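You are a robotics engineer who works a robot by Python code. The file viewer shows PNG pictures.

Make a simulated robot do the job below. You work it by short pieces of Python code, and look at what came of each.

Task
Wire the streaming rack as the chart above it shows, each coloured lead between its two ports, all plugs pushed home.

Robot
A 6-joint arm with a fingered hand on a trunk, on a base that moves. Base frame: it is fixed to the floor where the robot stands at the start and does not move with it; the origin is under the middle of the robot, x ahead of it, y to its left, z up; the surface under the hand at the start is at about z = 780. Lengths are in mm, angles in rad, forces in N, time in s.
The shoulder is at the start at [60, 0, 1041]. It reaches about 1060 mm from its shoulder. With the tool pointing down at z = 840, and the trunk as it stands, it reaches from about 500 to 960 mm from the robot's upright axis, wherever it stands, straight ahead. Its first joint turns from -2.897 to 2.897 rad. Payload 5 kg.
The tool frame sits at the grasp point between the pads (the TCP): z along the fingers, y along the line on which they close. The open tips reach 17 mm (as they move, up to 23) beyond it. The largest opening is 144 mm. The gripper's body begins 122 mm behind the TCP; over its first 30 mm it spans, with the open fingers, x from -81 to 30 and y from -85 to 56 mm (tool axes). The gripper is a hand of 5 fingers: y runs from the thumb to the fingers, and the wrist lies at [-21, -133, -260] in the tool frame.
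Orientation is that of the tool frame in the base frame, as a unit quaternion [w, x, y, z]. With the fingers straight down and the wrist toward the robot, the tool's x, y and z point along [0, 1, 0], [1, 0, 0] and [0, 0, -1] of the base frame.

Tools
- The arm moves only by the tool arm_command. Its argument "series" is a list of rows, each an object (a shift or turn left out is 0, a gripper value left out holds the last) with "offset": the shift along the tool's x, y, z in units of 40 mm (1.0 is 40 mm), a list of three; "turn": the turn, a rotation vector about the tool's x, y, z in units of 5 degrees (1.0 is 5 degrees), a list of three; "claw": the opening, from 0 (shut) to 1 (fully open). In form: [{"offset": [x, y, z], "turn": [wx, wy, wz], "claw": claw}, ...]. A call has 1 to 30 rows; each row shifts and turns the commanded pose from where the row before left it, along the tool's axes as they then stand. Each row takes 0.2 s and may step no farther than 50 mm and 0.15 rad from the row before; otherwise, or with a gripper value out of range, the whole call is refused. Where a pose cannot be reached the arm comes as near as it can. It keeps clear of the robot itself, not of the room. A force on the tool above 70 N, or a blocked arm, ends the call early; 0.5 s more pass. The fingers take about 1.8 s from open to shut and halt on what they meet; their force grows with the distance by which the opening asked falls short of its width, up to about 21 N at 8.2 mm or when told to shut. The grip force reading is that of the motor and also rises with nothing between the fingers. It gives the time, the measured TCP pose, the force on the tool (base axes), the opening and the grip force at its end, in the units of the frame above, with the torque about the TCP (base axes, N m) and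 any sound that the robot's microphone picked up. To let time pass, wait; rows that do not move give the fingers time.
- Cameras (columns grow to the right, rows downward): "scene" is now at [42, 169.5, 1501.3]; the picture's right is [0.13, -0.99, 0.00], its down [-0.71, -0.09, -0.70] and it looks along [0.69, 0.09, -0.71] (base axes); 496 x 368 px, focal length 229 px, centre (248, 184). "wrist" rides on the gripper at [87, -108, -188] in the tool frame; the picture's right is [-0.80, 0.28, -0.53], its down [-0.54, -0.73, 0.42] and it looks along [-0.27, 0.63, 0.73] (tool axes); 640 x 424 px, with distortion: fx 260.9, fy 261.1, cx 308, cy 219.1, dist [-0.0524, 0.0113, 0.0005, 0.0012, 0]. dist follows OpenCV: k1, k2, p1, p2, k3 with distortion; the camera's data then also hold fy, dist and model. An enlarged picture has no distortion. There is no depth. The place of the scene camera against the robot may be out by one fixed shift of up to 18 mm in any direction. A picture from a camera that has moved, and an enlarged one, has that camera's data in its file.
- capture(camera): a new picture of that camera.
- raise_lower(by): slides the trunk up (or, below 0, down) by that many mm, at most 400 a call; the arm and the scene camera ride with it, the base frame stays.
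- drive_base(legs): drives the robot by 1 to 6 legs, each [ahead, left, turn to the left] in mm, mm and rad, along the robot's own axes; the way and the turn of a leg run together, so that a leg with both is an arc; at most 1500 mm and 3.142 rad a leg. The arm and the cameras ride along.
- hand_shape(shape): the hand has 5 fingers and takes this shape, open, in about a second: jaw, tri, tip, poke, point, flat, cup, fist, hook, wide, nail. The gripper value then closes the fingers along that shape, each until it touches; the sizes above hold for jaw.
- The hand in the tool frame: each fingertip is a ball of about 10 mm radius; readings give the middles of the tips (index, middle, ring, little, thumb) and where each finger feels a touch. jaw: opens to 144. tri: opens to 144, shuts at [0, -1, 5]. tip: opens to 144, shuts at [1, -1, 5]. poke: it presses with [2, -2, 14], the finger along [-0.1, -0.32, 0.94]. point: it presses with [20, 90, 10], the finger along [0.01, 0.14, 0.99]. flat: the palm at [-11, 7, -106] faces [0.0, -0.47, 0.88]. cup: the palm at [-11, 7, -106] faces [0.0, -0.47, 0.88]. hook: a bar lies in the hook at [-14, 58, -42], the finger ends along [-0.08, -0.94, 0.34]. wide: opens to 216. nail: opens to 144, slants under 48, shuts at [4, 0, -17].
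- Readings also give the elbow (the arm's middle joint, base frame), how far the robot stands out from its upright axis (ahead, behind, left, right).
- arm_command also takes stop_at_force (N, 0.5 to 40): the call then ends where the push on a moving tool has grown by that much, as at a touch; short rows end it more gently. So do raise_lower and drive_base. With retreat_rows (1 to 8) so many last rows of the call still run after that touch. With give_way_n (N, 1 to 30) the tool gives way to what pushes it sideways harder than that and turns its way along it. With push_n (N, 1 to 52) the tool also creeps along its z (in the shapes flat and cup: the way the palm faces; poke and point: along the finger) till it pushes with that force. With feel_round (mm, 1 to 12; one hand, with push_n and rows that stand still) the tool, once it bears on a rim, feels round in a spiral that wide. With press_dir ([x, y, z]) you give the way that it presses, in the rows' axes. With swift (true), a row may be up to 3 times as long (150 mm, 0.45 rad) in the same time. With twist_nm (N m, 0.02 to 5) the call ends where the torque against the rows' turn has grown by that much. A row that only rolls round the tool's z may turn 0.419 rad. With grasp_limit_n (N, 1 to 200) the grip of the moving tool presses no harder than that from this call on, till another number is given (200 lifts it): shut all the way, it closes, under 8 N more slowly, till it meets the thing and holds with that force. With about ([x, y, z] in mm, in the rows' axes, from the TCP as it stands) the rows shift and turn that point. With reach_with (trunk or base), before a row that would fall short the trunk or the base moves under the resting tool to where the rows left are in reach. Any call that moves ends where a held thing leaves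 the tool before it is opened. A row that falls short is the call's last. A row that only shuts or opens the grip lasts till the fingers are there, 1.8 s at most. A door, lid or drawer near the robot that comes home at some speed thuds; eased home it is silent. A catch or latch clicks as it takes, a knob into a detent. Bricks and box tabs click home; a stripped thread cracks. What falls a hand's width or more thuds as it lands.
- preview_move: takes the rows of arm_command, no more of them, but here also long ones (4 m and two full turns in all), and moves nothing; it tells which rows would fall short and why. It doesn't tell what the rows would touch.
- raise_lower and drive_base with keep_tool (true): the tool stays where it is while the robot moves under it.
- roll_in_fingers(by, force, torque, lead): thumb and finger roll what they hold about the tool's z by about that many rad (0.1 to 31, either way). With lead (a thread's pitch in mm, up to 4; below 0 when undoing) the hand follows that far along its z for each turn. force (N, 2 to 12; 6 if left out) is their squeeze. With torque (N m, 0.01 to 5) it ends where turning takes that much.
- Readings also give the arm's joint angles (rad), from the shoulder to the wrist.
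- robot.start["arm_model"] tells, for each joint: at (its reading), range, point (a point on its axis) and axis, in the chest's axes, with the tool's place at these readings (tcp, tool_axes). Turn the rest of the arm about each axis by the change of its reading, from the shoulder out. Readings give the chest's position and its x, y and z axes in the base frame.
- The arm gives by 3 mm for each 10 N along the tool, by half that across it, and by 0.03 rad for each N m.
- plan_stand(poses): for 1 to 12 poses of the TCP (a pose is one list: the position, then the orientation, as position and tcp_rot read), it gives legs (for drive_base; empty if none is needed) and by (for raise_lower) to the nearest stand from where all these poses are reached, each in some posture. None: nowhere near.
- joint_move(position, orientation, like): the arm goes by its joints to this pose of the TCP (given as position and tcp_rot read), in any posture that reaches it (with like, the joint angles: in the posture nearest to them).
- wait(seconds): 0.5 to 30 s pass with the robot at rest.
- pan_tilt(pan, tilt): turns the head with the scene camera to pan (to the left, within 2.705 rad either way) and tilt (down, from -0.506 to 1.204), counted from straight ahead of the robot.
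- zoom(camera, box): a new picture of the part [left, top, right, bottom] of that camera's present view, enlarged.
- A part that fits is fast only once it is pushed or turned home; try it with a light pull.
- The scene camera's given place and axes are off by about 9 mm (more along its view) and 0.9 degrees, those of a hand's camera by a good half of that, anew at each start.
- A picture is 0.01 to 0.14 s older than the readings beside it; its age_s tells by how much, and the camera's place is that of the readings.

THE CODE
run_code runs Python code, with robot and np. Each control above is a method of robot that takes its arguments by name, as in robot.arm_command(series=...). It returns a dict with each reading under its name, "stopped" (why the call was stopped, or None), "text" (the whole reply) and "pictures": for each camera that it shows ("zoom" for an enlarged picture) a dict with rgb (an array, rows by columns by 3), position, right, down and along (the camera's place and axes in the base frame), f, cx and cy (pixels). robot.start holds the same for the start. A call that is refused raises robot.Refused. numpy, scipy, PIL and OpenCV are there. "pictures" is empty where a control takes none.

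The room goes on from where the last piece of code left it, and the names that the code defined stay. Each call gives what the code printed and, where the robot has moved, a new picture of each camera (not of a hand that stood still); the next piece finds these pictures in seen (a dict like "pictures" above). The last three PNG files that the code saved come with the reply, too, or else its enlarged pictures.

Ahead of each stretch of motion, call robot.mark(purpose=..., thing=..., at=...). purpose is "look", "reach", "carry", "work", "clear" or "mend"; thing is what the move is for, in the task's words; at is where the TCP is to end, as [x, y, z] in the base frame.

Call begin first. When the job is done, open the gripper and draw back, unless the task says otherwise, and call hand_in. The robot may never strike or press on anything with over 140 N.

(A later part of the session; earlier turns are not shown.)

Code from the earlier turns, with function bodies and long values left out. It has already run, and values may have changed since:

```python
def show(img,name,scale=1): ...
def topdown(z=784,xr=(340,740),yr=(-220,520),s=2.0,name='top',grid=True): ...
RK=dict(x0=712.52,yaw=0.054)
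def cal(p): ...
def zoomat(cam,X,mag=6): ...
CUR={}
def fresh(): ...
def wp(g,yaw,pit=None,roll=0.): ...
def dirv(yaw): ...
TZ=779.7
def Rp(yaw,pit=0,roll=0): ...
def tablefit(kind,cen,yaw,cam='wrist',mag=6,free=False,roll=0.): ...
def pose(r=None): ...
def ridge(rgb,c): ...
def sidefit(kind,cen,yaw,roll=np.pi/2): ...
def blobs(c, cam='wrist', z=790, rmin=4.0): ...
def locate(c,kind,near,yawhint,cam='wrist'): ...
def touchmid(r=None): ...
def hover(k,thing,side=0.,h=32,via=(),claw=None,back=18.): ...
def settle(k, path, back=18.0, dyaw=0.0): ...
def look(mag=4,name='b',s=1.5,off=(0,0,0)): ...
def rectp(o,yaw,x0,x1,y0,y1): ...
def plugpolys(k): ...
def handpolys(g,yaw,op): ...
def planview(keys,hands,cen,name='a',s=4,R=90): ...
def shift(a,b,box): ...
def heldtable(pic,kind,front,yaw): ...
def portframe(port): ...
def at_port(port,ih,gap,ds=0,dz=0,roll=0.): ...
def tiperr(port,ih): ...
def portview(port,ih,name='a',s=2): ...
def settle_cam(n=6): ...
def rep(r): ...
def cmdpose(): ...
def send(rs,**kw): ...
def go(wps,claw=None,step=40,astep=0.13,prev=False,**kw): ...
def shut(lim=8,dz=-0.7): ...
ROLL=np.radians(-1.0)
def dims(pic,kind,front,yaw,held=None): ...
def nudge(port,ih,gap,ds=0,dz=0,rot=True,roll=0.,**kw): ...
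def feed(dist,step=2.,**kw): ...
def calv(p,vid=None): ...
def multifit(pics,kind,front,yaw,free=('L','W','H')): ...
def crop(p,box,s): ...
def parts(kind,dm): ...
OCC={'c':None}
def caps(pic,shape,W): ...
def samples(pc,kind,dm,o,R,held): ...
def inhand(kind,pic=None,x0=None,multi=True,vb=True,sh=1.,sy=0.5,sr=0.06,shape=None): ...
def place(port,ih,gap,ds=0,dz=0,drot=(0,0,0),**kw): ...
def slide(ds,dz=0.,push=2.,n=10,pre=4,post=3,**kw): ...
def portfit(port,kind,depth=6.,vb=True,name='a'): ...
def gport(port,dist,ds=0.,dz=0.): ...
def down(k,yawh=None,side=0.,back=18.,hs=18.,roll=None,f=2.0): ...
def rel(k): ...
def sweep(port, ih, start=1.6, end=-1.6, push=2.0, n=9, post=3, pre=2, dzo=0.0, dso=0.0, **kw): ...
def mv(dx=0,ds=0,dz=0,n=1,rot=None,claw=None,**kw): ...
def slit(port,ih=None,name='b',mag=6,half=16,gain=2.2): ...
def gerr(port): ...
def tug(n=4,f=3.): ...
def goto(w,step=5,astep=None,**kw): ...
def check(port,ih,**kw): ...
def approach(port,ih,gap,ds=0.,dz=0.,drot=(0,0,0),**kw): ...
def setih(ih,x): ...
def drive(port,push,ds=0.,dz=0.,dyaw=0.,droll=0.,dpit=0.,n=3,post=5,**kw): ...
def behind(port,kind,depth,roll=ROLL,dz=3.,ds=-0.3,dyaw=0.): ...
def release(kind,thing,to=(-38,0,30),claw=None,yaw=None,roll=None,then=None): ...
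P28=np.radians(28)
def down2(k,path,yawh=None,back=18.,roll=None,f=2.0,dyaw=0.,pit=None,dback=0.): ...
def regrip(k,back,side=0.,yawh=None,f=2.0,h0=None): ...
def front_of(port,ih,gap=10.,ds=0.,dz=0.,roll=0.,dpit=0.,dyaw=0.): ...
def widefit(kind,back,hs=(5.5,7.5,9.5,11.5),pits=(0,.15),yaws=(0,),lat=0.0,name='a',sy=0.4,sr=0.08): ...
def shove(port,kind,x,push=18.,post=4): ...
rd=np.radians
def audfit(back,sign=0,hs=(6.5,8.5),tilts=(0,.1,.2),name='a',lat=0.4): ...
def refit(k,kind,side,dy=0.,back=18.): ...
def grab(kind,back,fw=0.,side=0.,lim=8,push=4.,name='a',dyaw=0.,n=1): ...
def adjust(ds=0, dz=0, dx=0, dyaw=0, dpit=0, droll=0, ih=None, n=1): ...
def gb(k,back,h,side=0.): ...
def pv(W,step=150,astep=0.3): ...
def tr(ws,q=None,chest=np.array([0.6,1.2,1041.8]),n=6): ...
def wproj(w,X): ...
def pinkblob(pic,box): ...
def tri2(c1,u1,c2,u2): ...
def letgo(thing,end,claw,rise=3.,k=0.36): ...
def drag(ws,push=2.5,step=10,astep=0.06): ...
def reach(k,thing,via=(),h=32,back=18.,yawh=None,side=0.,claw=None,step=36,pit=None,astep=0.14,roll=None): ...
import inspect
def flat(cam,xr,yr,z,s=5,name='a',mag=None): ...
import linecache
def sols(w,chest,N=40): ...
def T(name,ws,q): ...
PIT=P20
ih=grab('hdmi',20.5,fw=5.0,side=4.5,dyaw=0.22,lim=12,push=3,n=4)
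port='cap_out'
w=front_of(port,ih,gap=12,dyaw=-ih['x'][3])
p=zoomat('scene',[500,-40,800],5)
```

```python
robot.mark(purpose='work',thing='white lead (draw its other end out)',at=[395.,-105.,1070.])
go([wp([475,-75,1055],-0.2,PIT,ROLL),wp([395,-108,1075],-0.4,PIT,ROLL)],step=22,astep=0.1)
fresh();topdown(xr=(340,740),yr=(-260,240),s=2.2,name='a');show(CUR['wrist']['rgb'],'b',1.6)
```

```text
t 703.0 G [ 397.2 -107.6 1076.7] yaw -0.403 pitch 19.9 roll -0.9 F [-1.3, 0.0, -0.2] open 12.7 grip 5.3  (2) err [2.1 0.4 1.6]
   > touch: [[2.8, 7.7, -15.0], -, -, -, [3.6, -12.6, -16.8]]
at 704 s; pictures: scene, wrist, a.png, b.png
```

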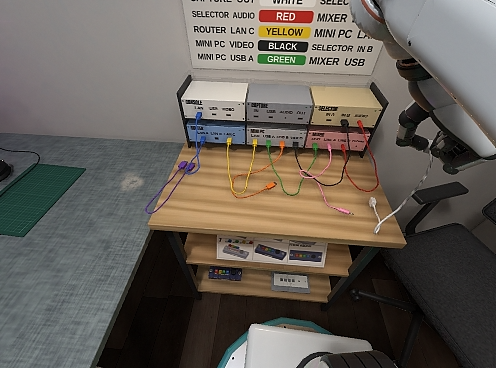

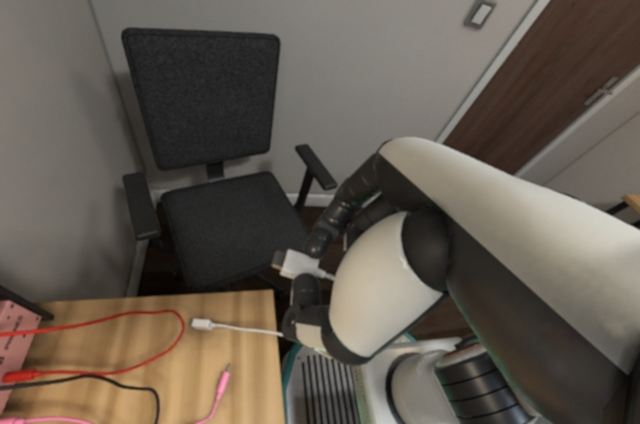

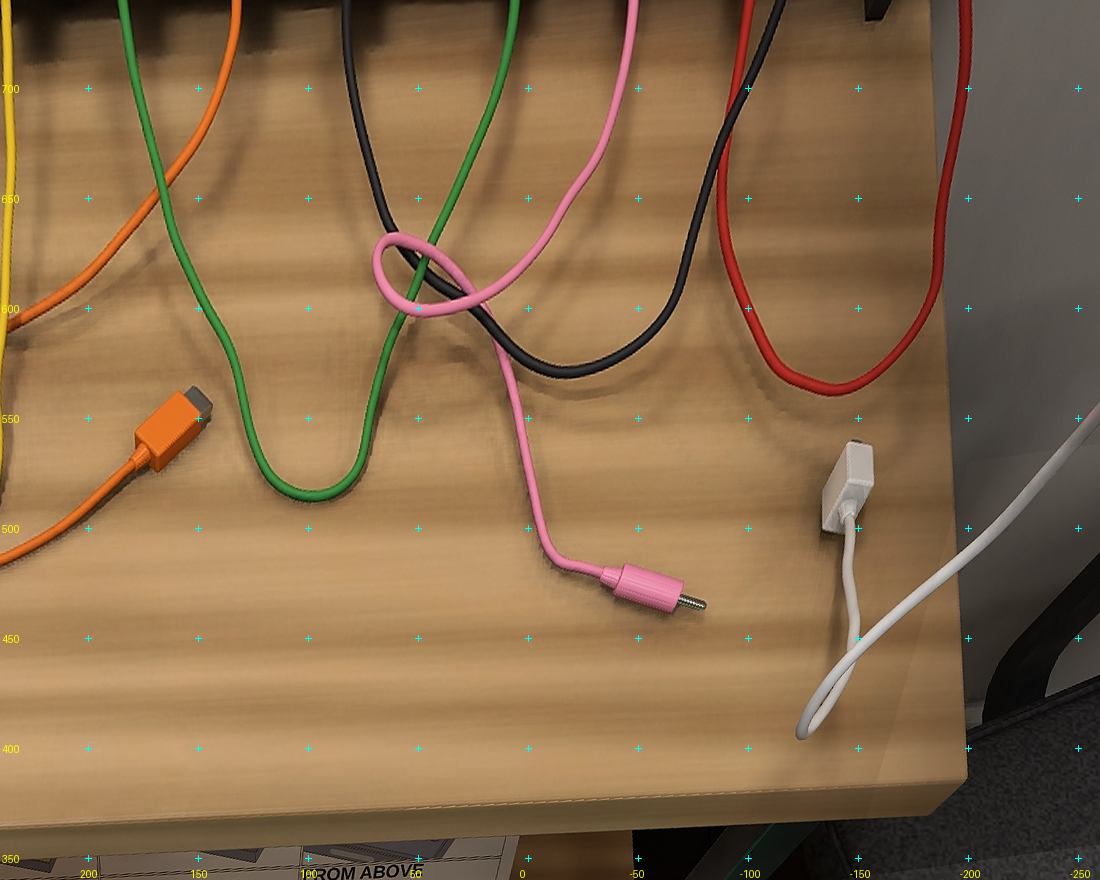

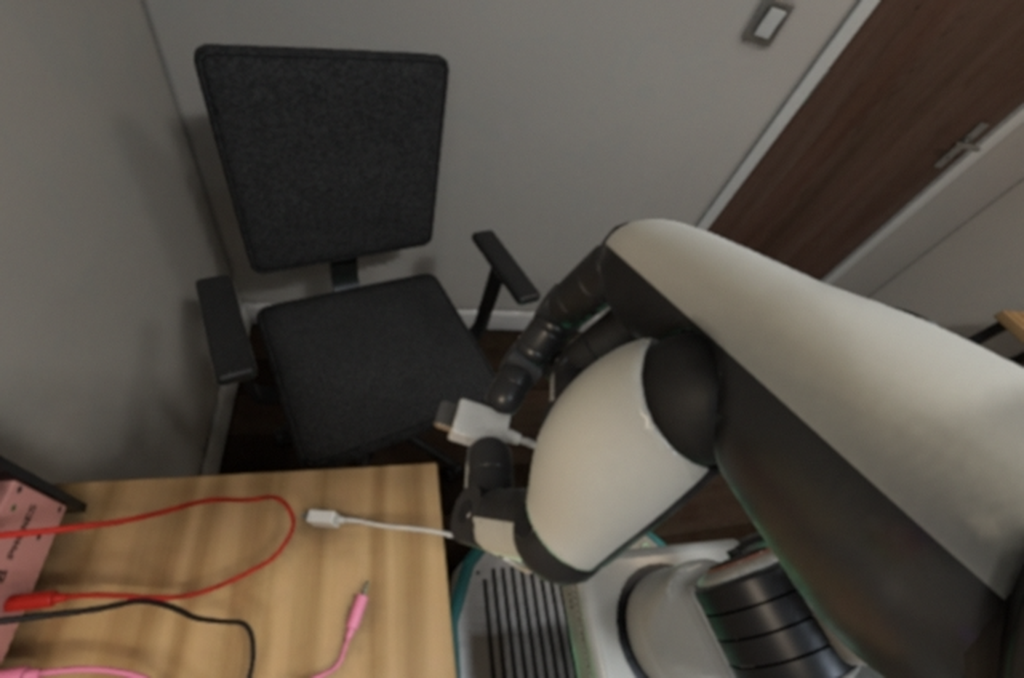

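```python
robot.mark(purpose='carry',thing='white lead to capture OUT',at=[float(x) for x in w[0]])
go([wp([470,-20,1060],-0.25,PIT,ROLL),wp([570,62,1010],-0.05,PIT,ROLL),wp([640,85,950],0.02,PIT,ROLL)],step=26,astep=0.1)
ih=check(port,ih)
topdown(xr=(340,740),yr=(-260,240),s=2.2,name='b')
```

```text
t 708.2 G [643.1  84.  953.9] yaw 0.018 pitch 19.7 roll -0.6 F [-0.4, 0.2, 0.2] open 13.0 grip 5.6  (1) err [ 3.  -0.9  3.9]
   > touch: [[4.3, 7.4, -15.9], -, -, -, [3.0, -11.9, -17.3]]
inhand [-21.97  -0.43   4.75] deg [ 3.81 -1.9   2.05] good 0.85
tip vs port (in, left, up) [-44.19   0.37  18.41] angles [ 2.01 -2.21  1.45]
at 708 s; pictures: scene, wrist, a.png, b.png
```

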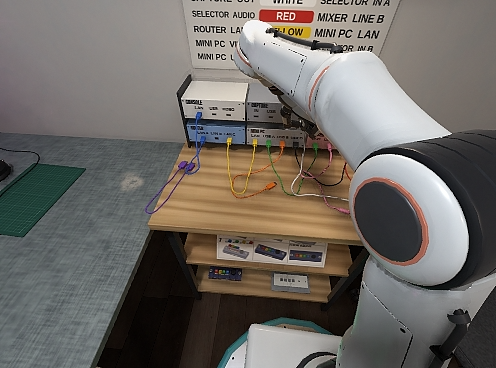

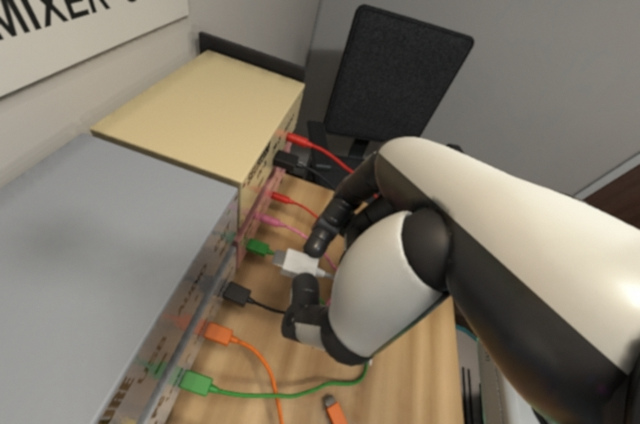

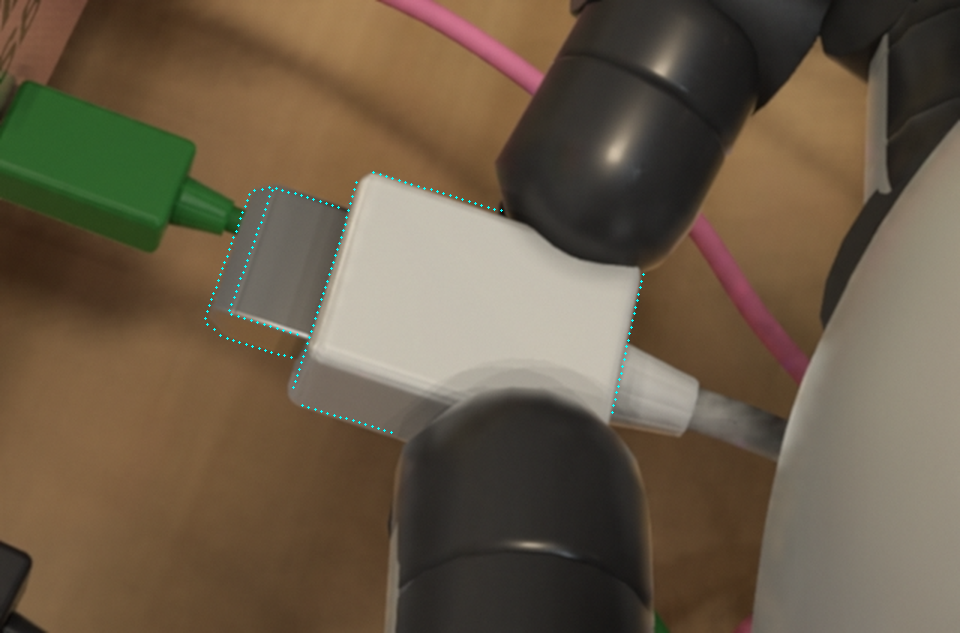

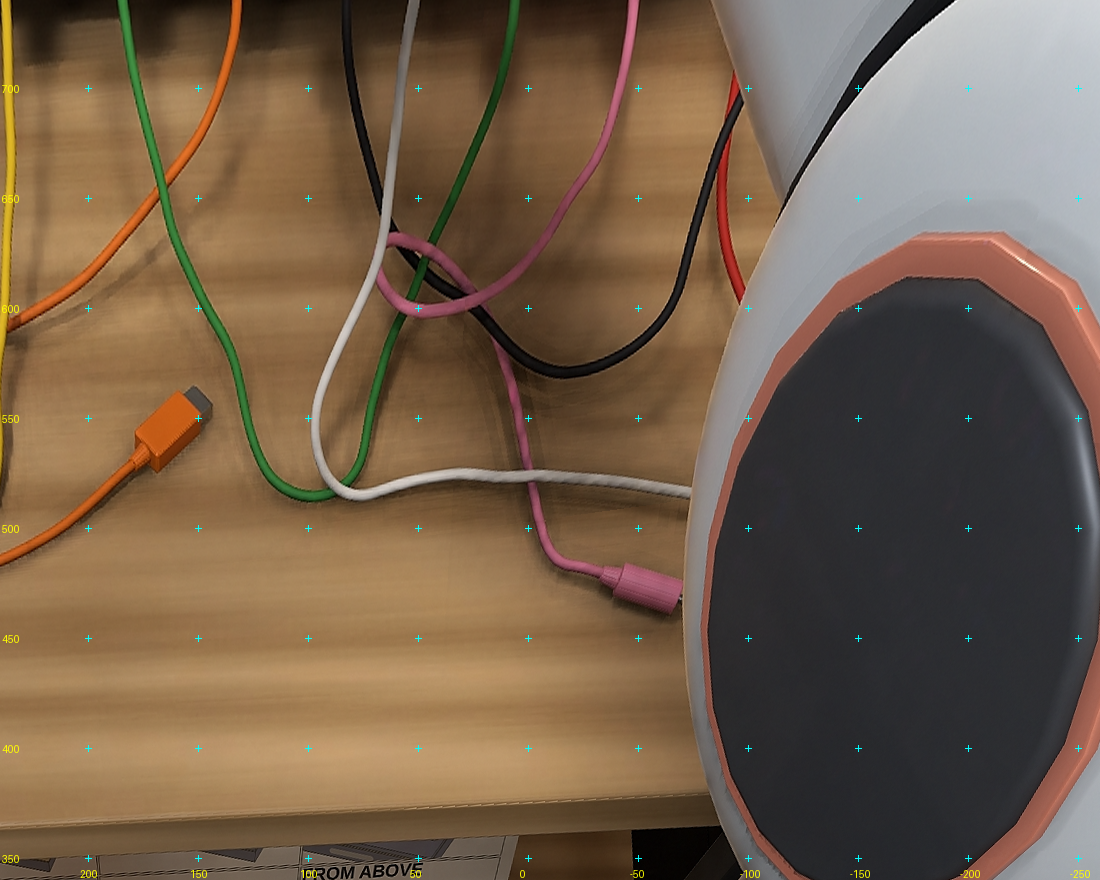

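```python
slit(port,gain=1.6)
pc=cal(CUR['wrist']);o,R=portframe(port);print(R.T@(pc['position']-o))
```

```text
px/mm 28.15026274399637
[-55.93 105.9  211.46]
at 708 s; pictures: b.png
```

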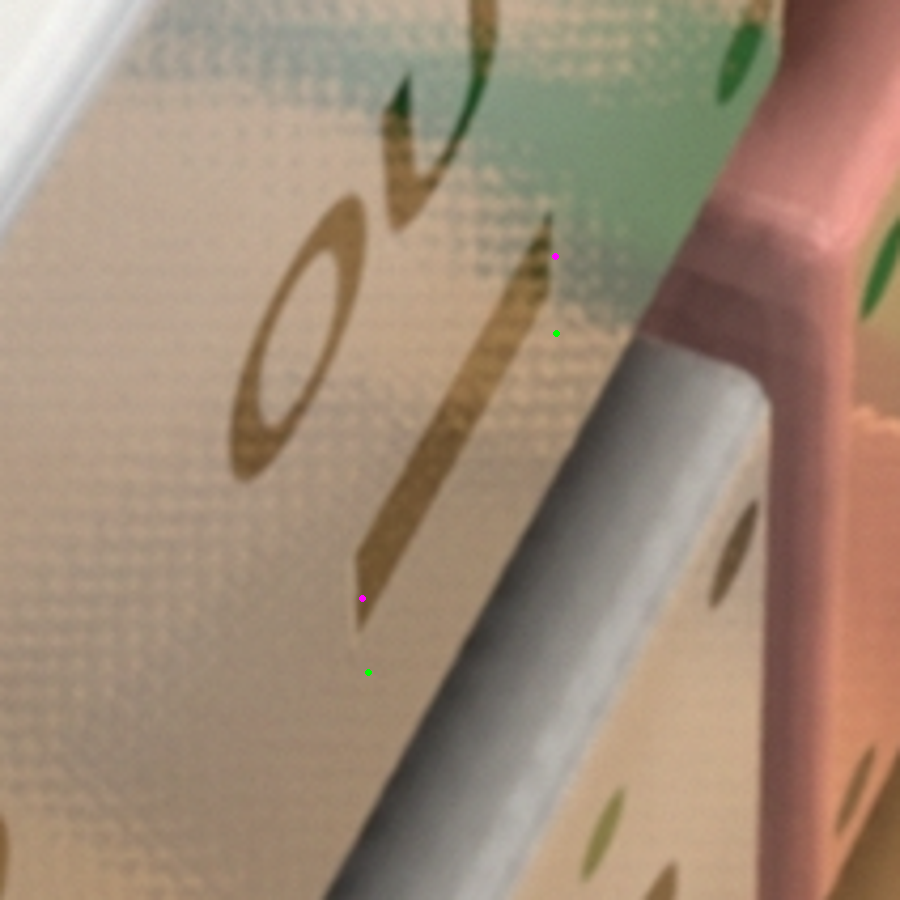

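```python
w=front_of(port,ih,gap=17,dyaw=-rd(3.0),dpit=rd(2.2),roll=-rd(0.8))
go([w],step=14,astep=0.06)
ih=check(port,ih);slit(port,gain=1.6,half=22)
pc=cal(CUR['wrist']);print(R.T@(pc['position']-o))
```

```text
t 709.4 G [669.8  85.1 933.4] yaw -0.006 pitch 21.9 roll -1.4 F [-0.9, 0.4, -0.1] open 13.0 grip 5.6  (1) err [-0.3  0.1  0.6]
   > touch: [[5.0, 7.8, -16.0], -, -, -, [2.6, -12.5, -16.9]]
inhand [-21.97  -0.32   5.47] deg [ 3.33 -1.3   1.9 ] good 0.98
tip vs port (in, left, up) [-17.2   -0.98  -1.36] angles [0.24 0.49 0.38]
px/mm 20.46101123946662
[-33.67 108.22 189.88]
at 710 s; pictures: scene, wrist, a.png, b.png
```

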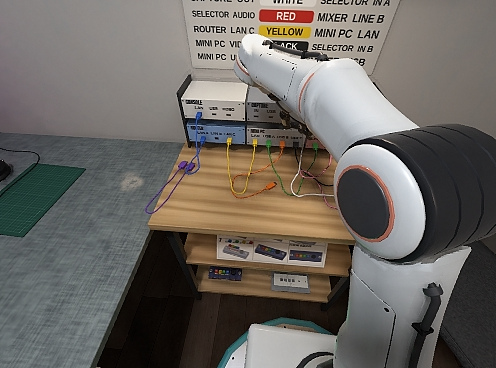

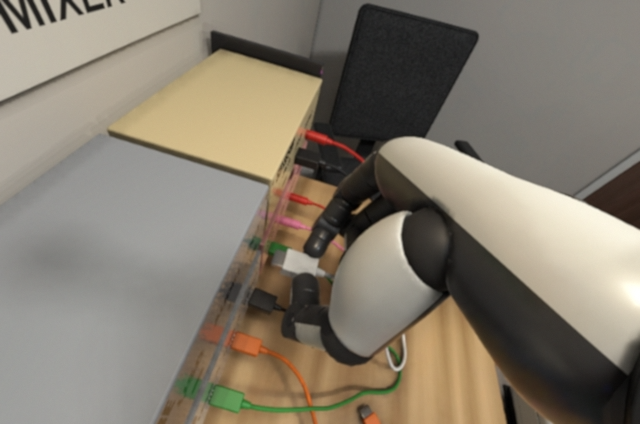

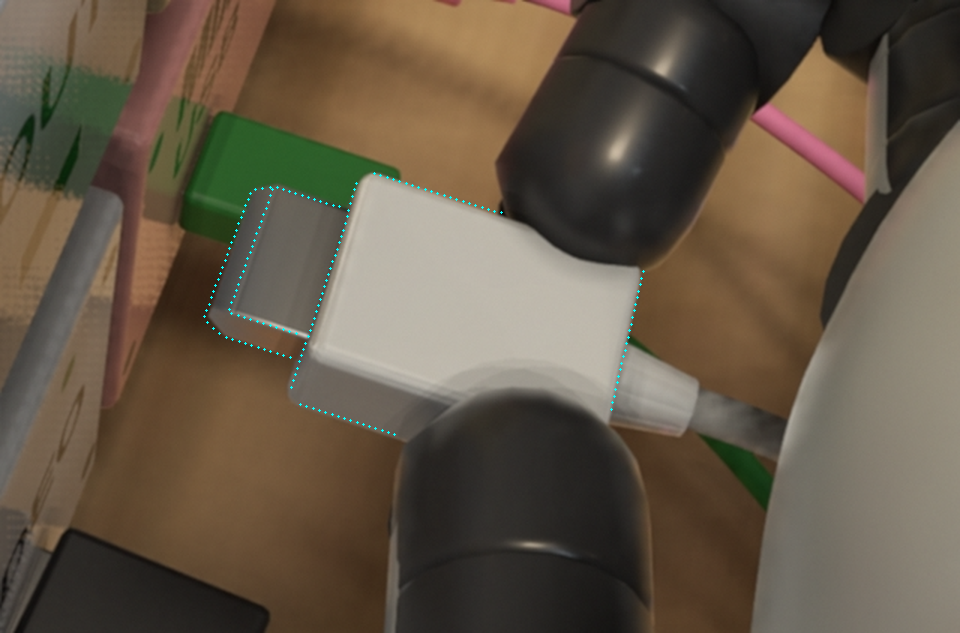

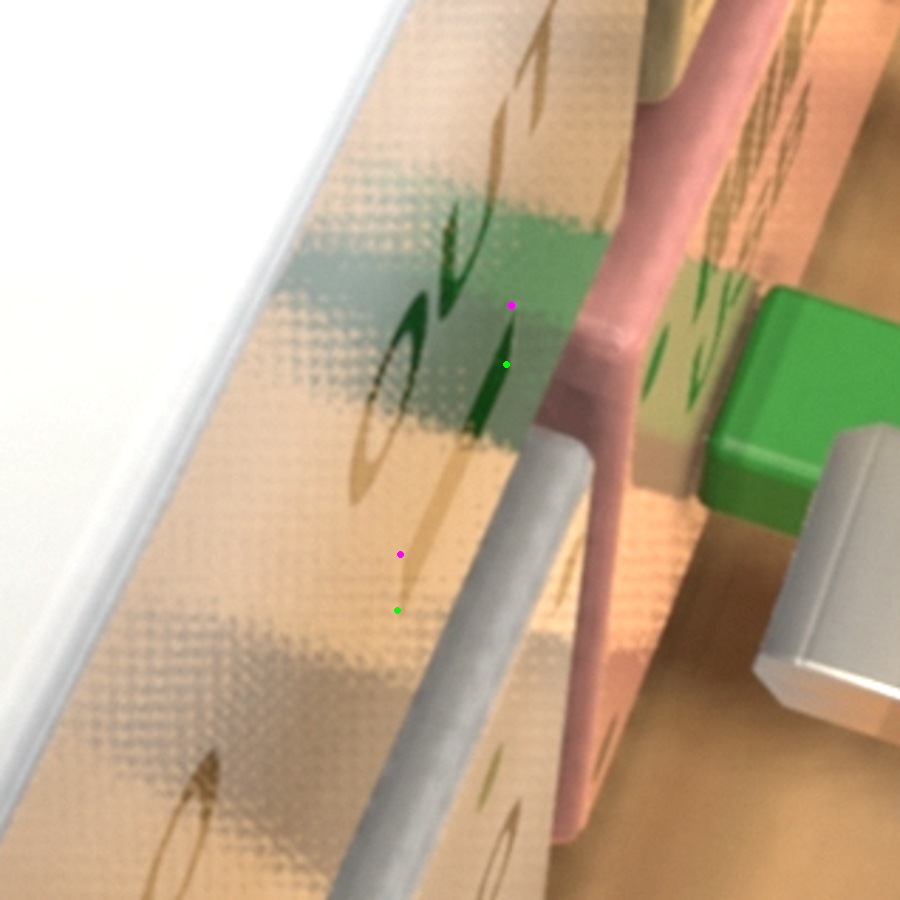

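```python
adjust(dx=14.8,ds=0.5,dz=0.2,ih=ih,n=3)
ih=check(port,ih);slit(port,gain=1.6,half=16)
```

```text
t 711.3 G [686.5  84.7 934.2] yaw -0.005 pitch 21.9 roll -1.4 F [0.5, 0.2, 0.3] open 13.0 grip 5.7  (1) err [ 1.6 -1.5  1.1]
   > touch: [[3.7, 7.9, -15.8], -, -, -, [2.5, -12.0, -16.9]]
inhand [-21.83  -0.15   5.89] deg [ 3.14 -0.07  3.35] good 0.99
tip vs port (in, left, up) [-0.59 -2.28 -0.22] angles [0.08 1.77 1.9 ]
px/mm 28.36552357800577
at 711 s; pictures: scene, wrist, a.png, b.png
```

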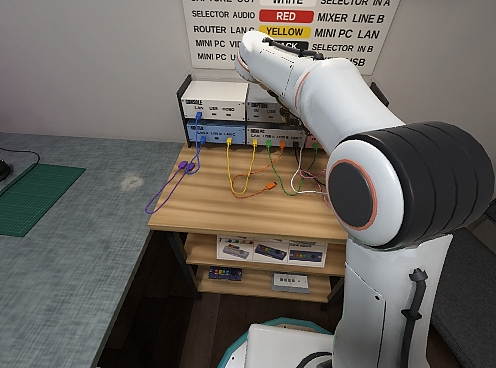

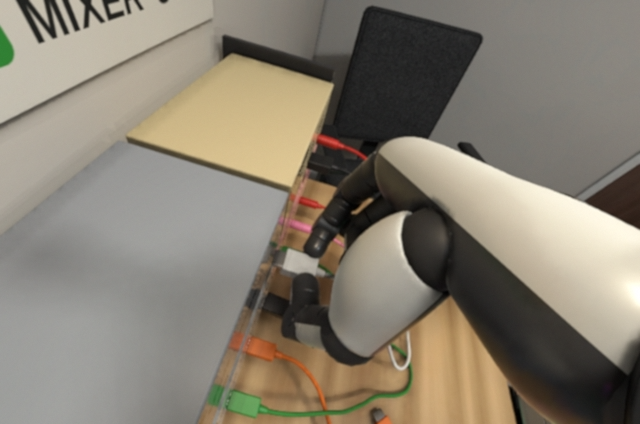

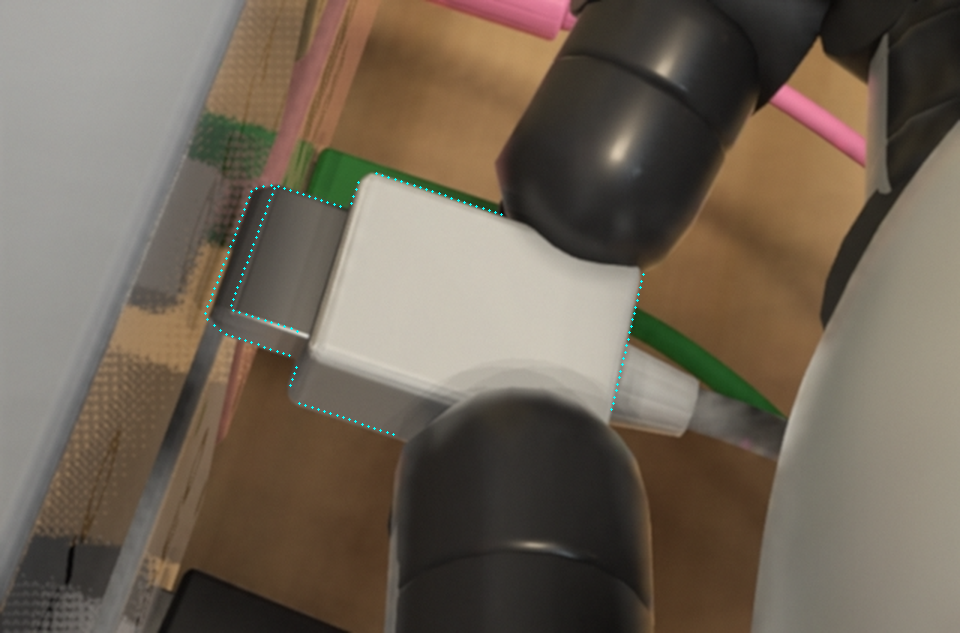

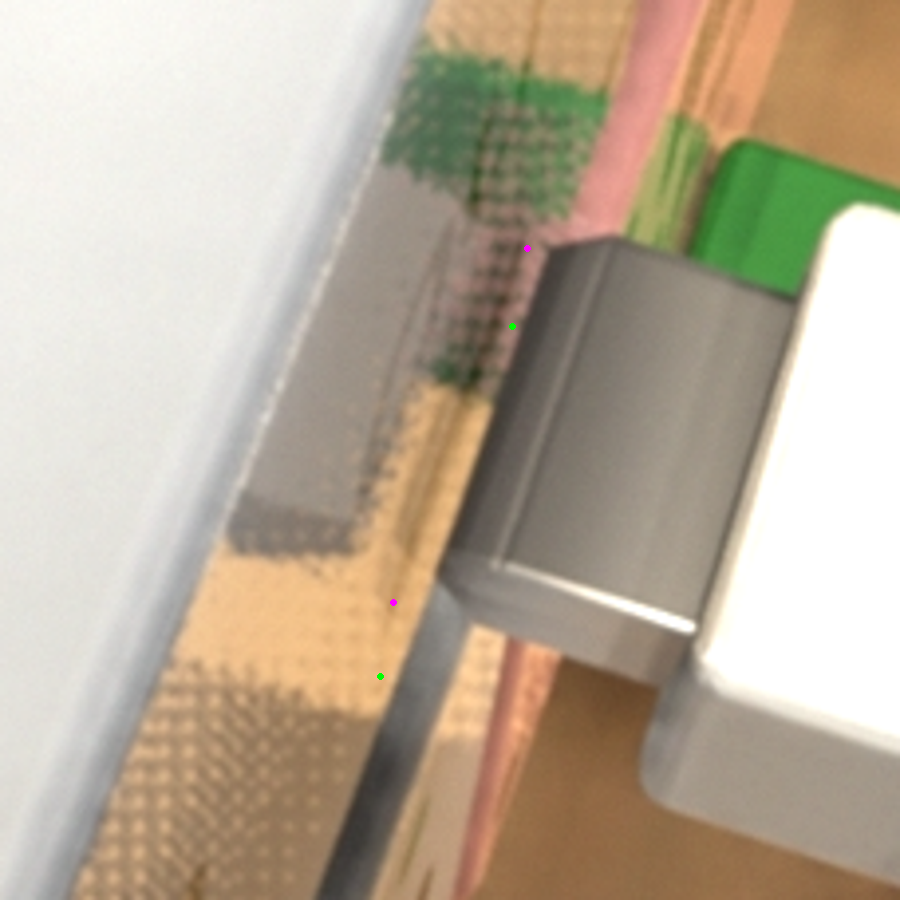

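```python
robot.mark(purpose='work',thing='white plug into capture OUT',at=[float(x) for x in pose()[0]+dirv(RK['yaw'])*10])
r=drive(port,4,ds=0.6,dz=-0.4,post=7)
tiperr(port,ih);x=portfit(port,'hdmi',3.)
```

```text
t 713.8 G [690.1  86.6 933.5] yaw -0.004 pitch 22.0 roll -1.4 F [-3.6, -0.6, -0.6] open 13.5 grip 11.6  (1) err 
   > mean force: [-2.1, -0.24, 0.02]
   > touch: [[3.0, 9.3, -15.4], -, -, -, [2.5, -11.2, -17.6]]
tip vs port (in, left, up) [ 3.19 -0.59 -0.91] angles [0.14 1.85 1.85]
in port: depth 2.4 of 9.3, left 0.4 up -0.3 deg [-0.1  -0.56  0.18] good 1.00
at 714 s; pictures: scene, wrist, a.png
```

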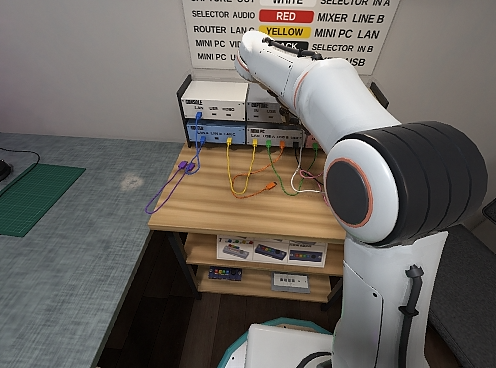

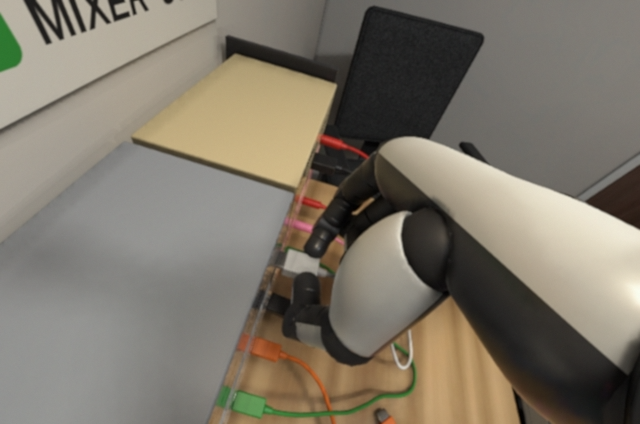

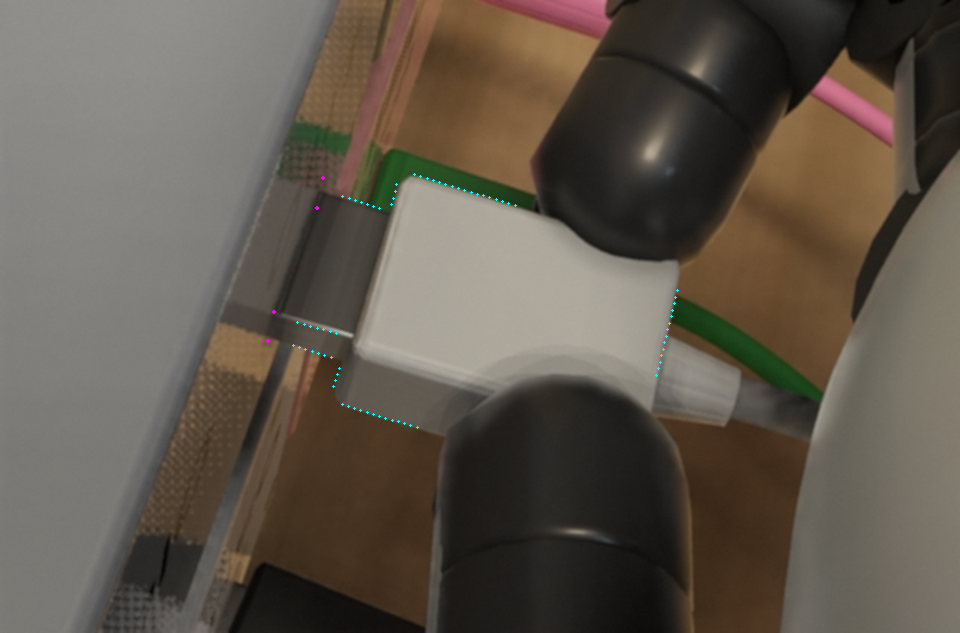

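```python
r=drive(port,17,n=1,post=8,grasp_limit_n=200)
x=portfit(port,'hdmi',8.)
```

```text
t 716.0 G [698.9  87.  935.8] yaw -0.010 pitch 22.1 roll -1.3 F [-11.9, -1.4, 0.1] open 12.7 grip 21.1  (1) err 
   > mean force: [-8.71, -1.56, 0.33]
   > touch: [[1.2, 9.2, -13.0], -, -, -, [-0.2, -11.3, -14.2]]
   > heard: snap
in port: depth 9.4 of 9.3, left 0.6 up 0.5 deg [ 2.09 -1.86 -0.02] good 0.89
at 716 s; pictures: scene, wrist, a.png
```

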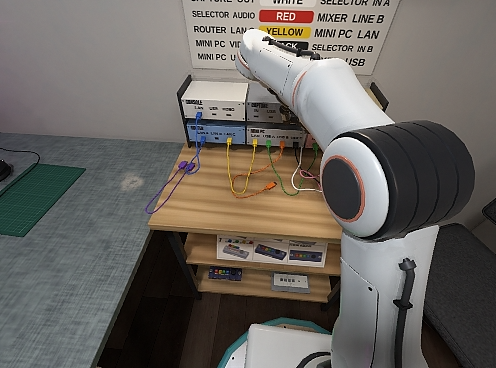

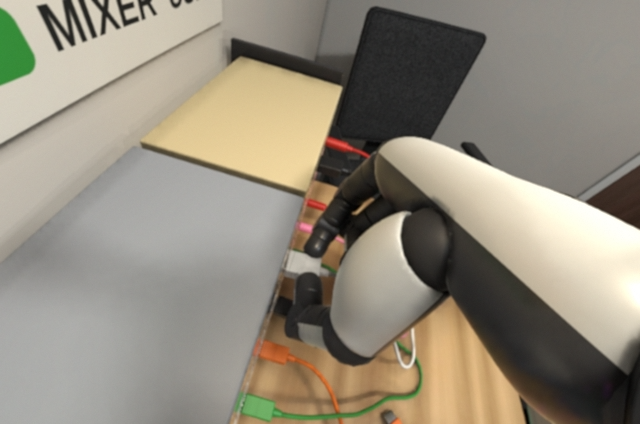

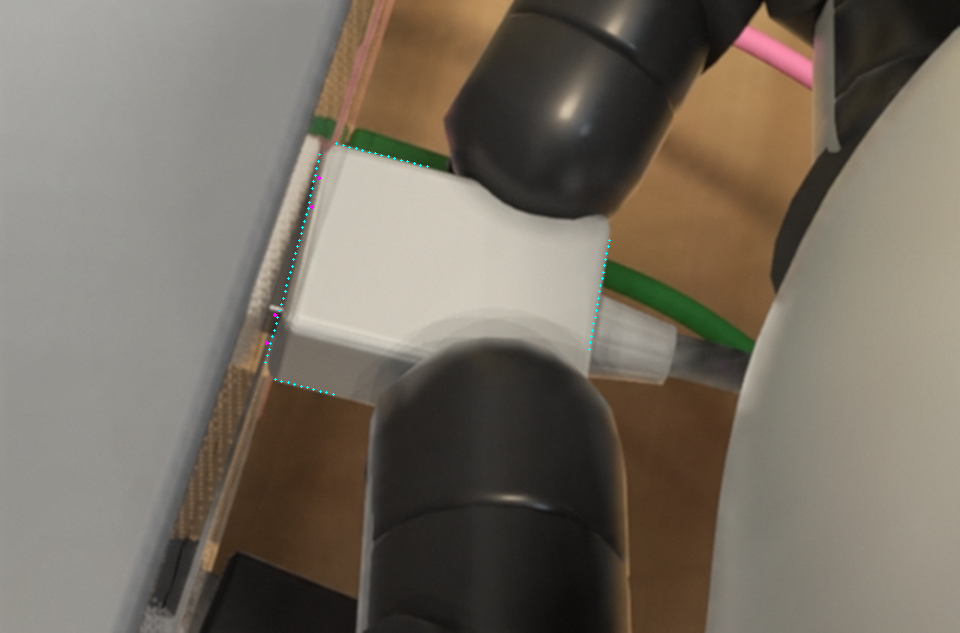

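```python
r=drive(port,17,ds=1.0,dz=-0.7,n=2,post=3)
x=portfit(port,'hdmi',9.)
```

```text
t 717.2 G [700.6  88.2 934.6] yaw -0.010 pitch 22.2 roll -1.3 F [-14.9, -0.9, 2.8] open 12.8 grip 20.9  (1) err 
   > mean force: [-13.98, -1.18, 2.05]
   > touch: [[1.8, 8.9, -11.7], -, -, -, [-2.3, -11.3, -13.0]]
in port: depth 10.2 of 9.3, left 0.5 up 0.2 deg [-0.36  0.06 -0.03] good 1.00
at 717 s; pictures: scene, wrist, a.png
```

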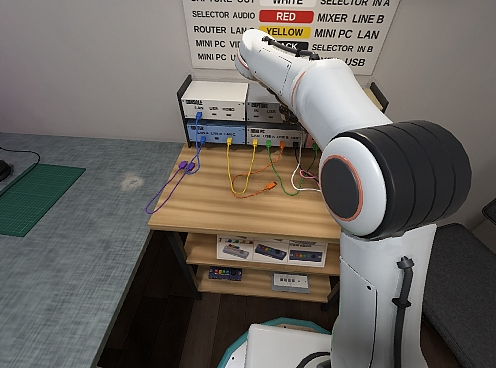

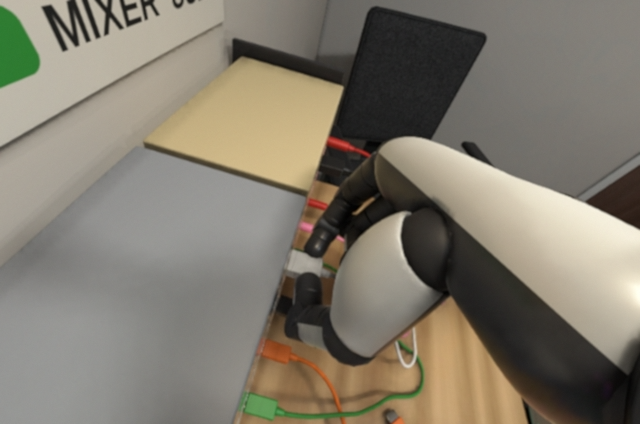

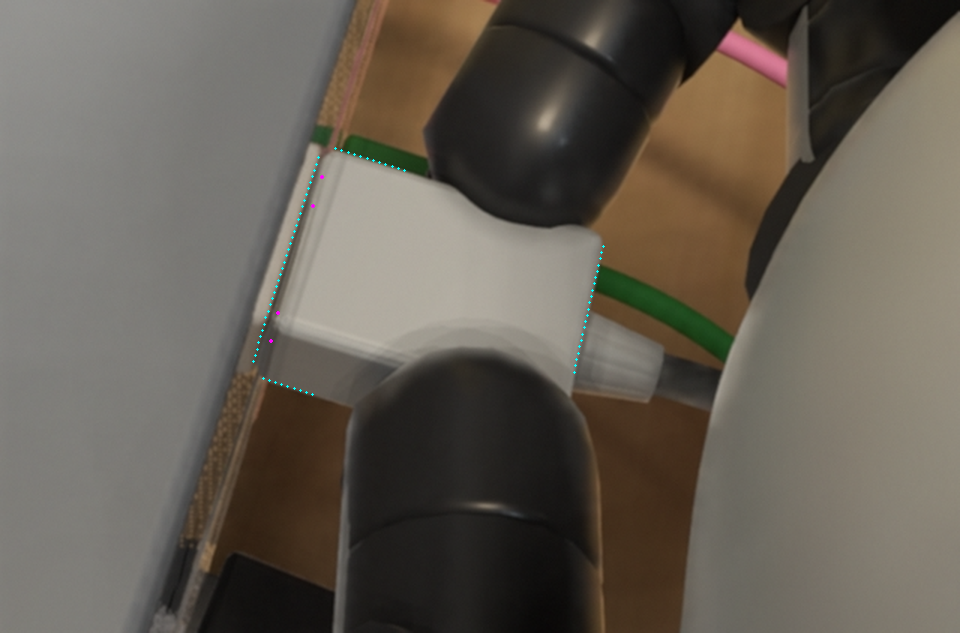

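```python
g0,a=letgo('white plug',[660,75,965],28,rise=4.)
Rr=Rp(RK['yaw']);PIT=P28
go([wp(g0+Rr@[-3,0,14],a[0],a[1],a[2]),wp(g0+Rr@[-35,-8,34],-0.05,rd(24),ROLL)],step=16,claw=28)
robot.mark(purpose='reach',thing='white lead, second end',at=[500.,-110.,775.])
go([wp([580,20,955],-0.4,rd(26),ROLL),wp([500,-70,885],-0.9,PIT,ROLL)],step=30,claw=30.5)
fresh();flat('wrist',(380,680),(-220,120),TZ+4,s=3.0,name='b');topdown(xr=(340,740),yr=(-260,240),s=2.2,name='a')
```

```text
t 719.3 G [700.   87.9 936.6] yaw -0.004 pitch 22.0 roll -1.5 F [0.9, -0.9, 0.6] open 28.8 grip 0.1  (1) err [ 4.3 -0.1 -2. ]
t 720.7 G [663.9  78.7 971.1] yaw -0.048 pitch 24.1 roll -1.2 F [0.0, 0.3, -0.3] open 28.4 grip 0.0  (1) err [-1.5  0.4  0.4]
t 723.1 G [501.7 -72.5 887.3] yaw -0.899 pitch 28.0 roll -0.7 F [-0.5, -0.1, 0.9] open 29.4 grip 0.0  (1) err [ 1.8 -2.4  2.3]
at 723 s; pictures: scene, wrist, b.png, a.png
```

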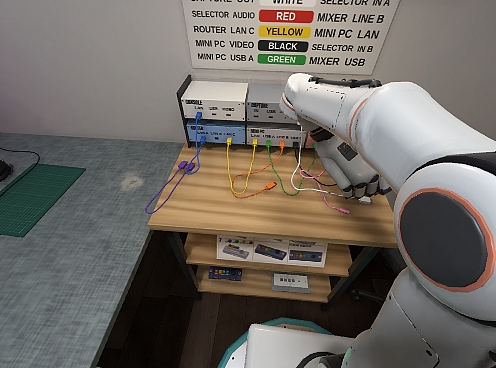

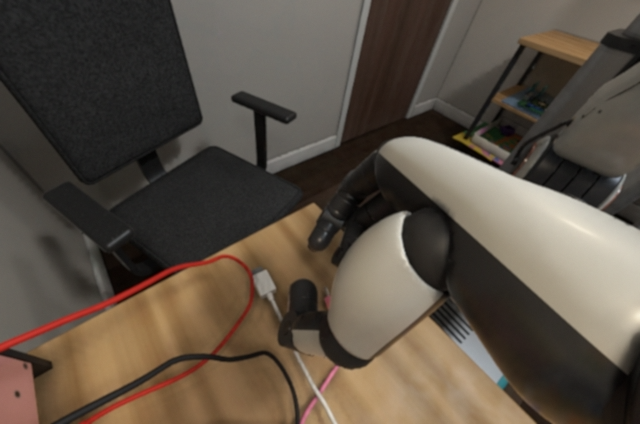

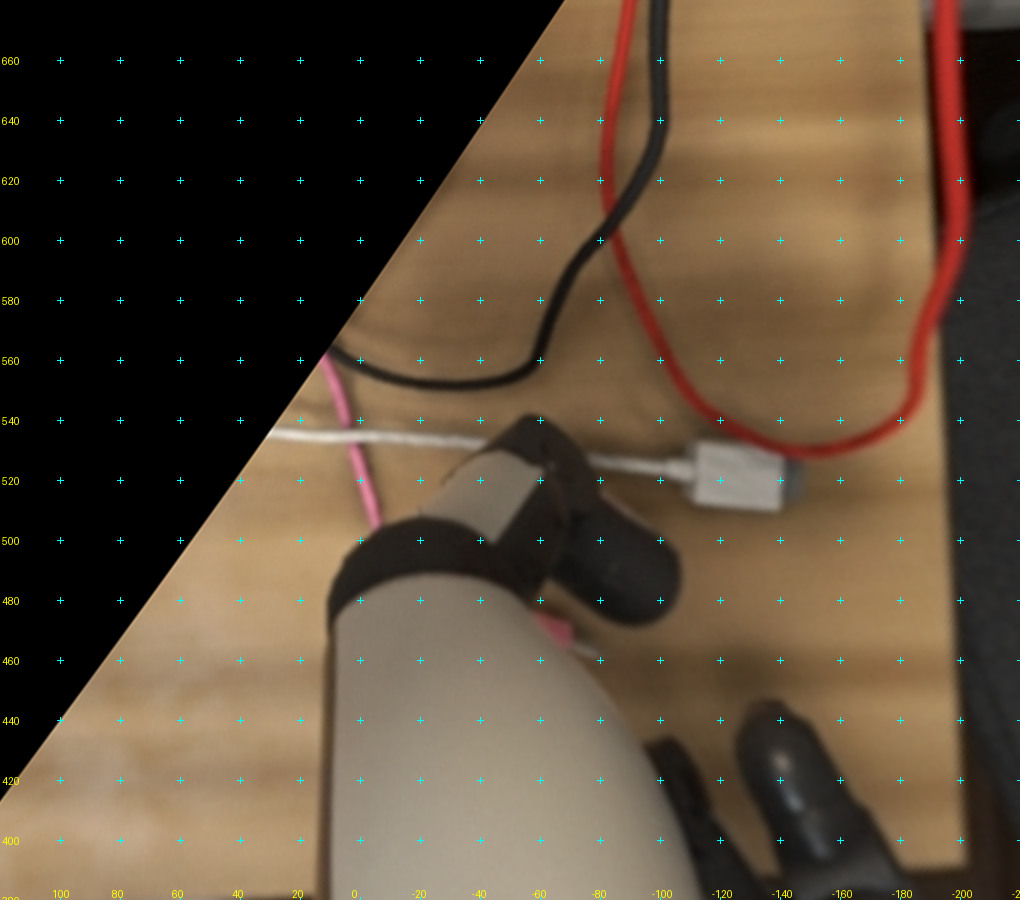

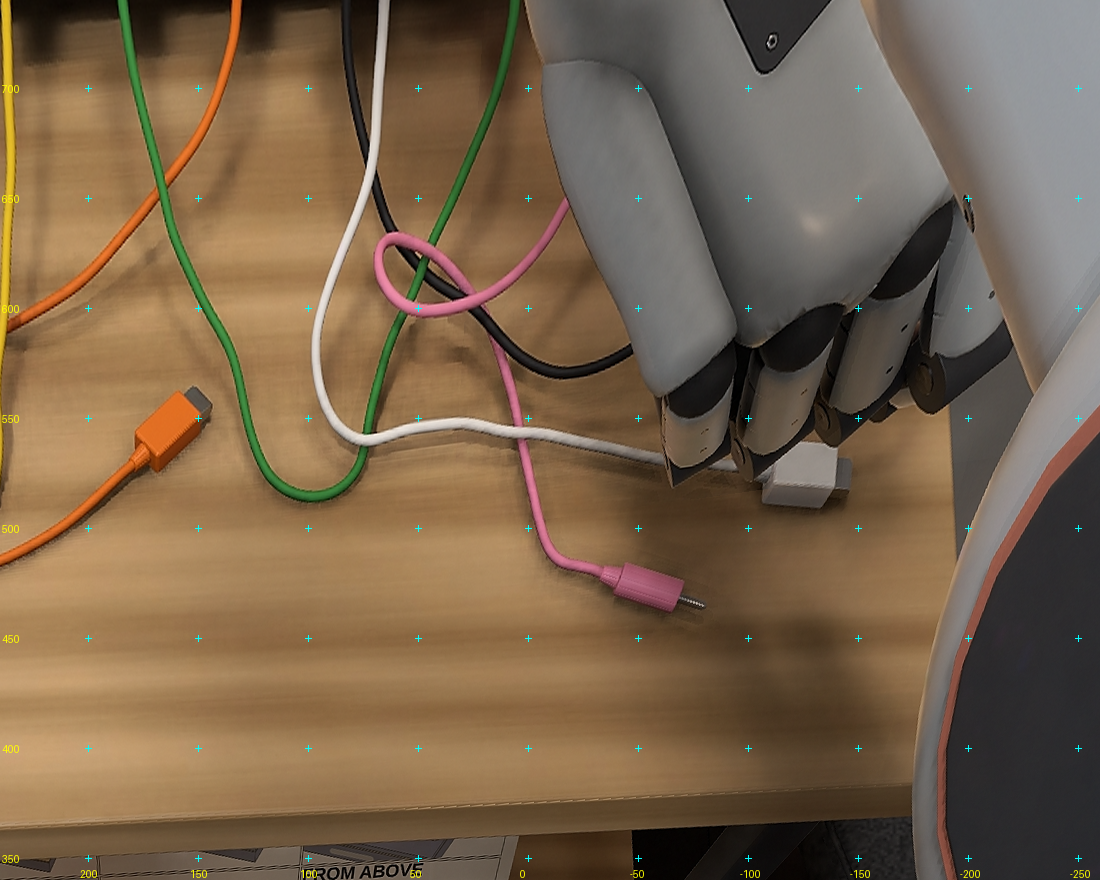

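```python
OCC['c']=None;k=tablefit('hdmi',(522,-124),-1.64);show(np.array(k['im']),'a',1.2)
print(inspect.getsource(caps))
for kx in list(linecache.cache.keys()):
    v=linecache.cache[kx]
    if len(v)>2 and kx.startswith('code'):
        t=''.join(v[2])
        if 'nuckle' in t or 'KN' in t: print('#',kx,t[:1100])
```

```text
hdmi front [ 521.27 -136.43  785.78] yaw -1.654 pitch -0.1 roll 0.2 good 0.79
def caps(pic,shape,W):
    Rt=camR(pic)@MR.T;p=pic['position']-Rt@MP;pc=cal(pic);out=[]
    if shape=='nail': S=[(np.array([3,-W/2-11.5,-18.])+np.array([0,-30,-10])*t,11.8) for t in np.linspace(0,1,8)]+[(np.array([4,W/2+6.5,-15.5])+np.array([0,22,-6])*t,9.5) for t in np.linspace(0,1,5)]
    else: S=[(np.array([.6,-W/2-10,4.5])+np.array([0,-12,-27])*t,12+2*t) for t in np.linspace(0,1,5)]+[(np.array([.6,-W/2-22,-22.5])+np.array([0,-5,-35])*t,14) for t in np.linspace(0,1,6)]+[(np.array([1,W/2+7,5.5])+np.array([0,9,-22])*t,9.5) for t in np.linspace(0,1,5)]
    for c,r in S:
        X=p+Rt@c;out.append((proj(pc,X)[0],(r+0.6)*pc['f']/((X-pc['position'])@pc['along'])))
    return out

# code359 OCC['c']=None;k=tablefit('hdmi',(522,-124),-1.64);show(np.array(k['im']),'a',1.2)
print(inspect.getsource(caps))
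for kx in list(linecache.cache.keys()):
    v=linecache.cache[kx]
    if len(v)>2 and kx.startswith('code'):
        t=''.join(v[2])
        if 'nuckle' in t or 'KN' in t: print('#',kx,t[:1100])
at 723 s; pictures: a.png
```

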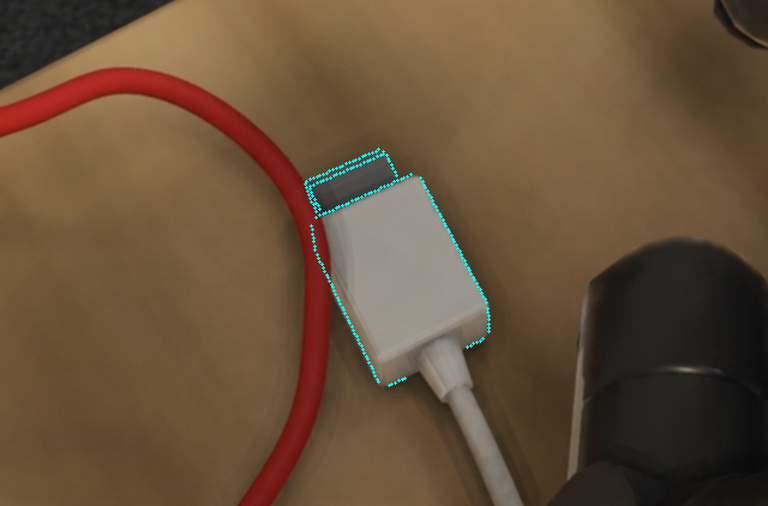

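```python
PIT=rd(26);RL=rd(-3);yh=k['yaw']-0.06
W=[wp([505,-100,850],-1.35,PIT,RL),wp(gb(k,21,30,side=-3),yh,PIT,RL)]
pv(W+[wp(gb(k,23,11,side=-20),yh-0.1,PIT,RL)],step=20,astep=0.12)
go(W,step=20,astep=0.12,claw=30.5)
fresh();OCC['c']=None;k=tablefit('hdmi',k['front']-14*dirv(k['yaw']),k['yaw']);rel(k);show(np.array(k['im']),'a',1.2);show(CUR['wrist']['rgb'],'b',1.6)
```

```text
10 every row is in reach
t 725.8 G [ 519.5 -114.8  810.8] yaw -1.717 pitch 26.2 roll -3.0 F [-0.3, 0.3, -0.5] open 29.4 grip 0.0  (1) err [-0.5  0.4  1.1]
hdmi front [ 521.63 -136.28  785.71] yaw -1.653 pitch -0.4 roll 0.0 good 0.86
G vs plug: back 21.2 left -3.9 dyaw -0.063
at 726 s; pictures: scene, wrist, a.png, b.png
```

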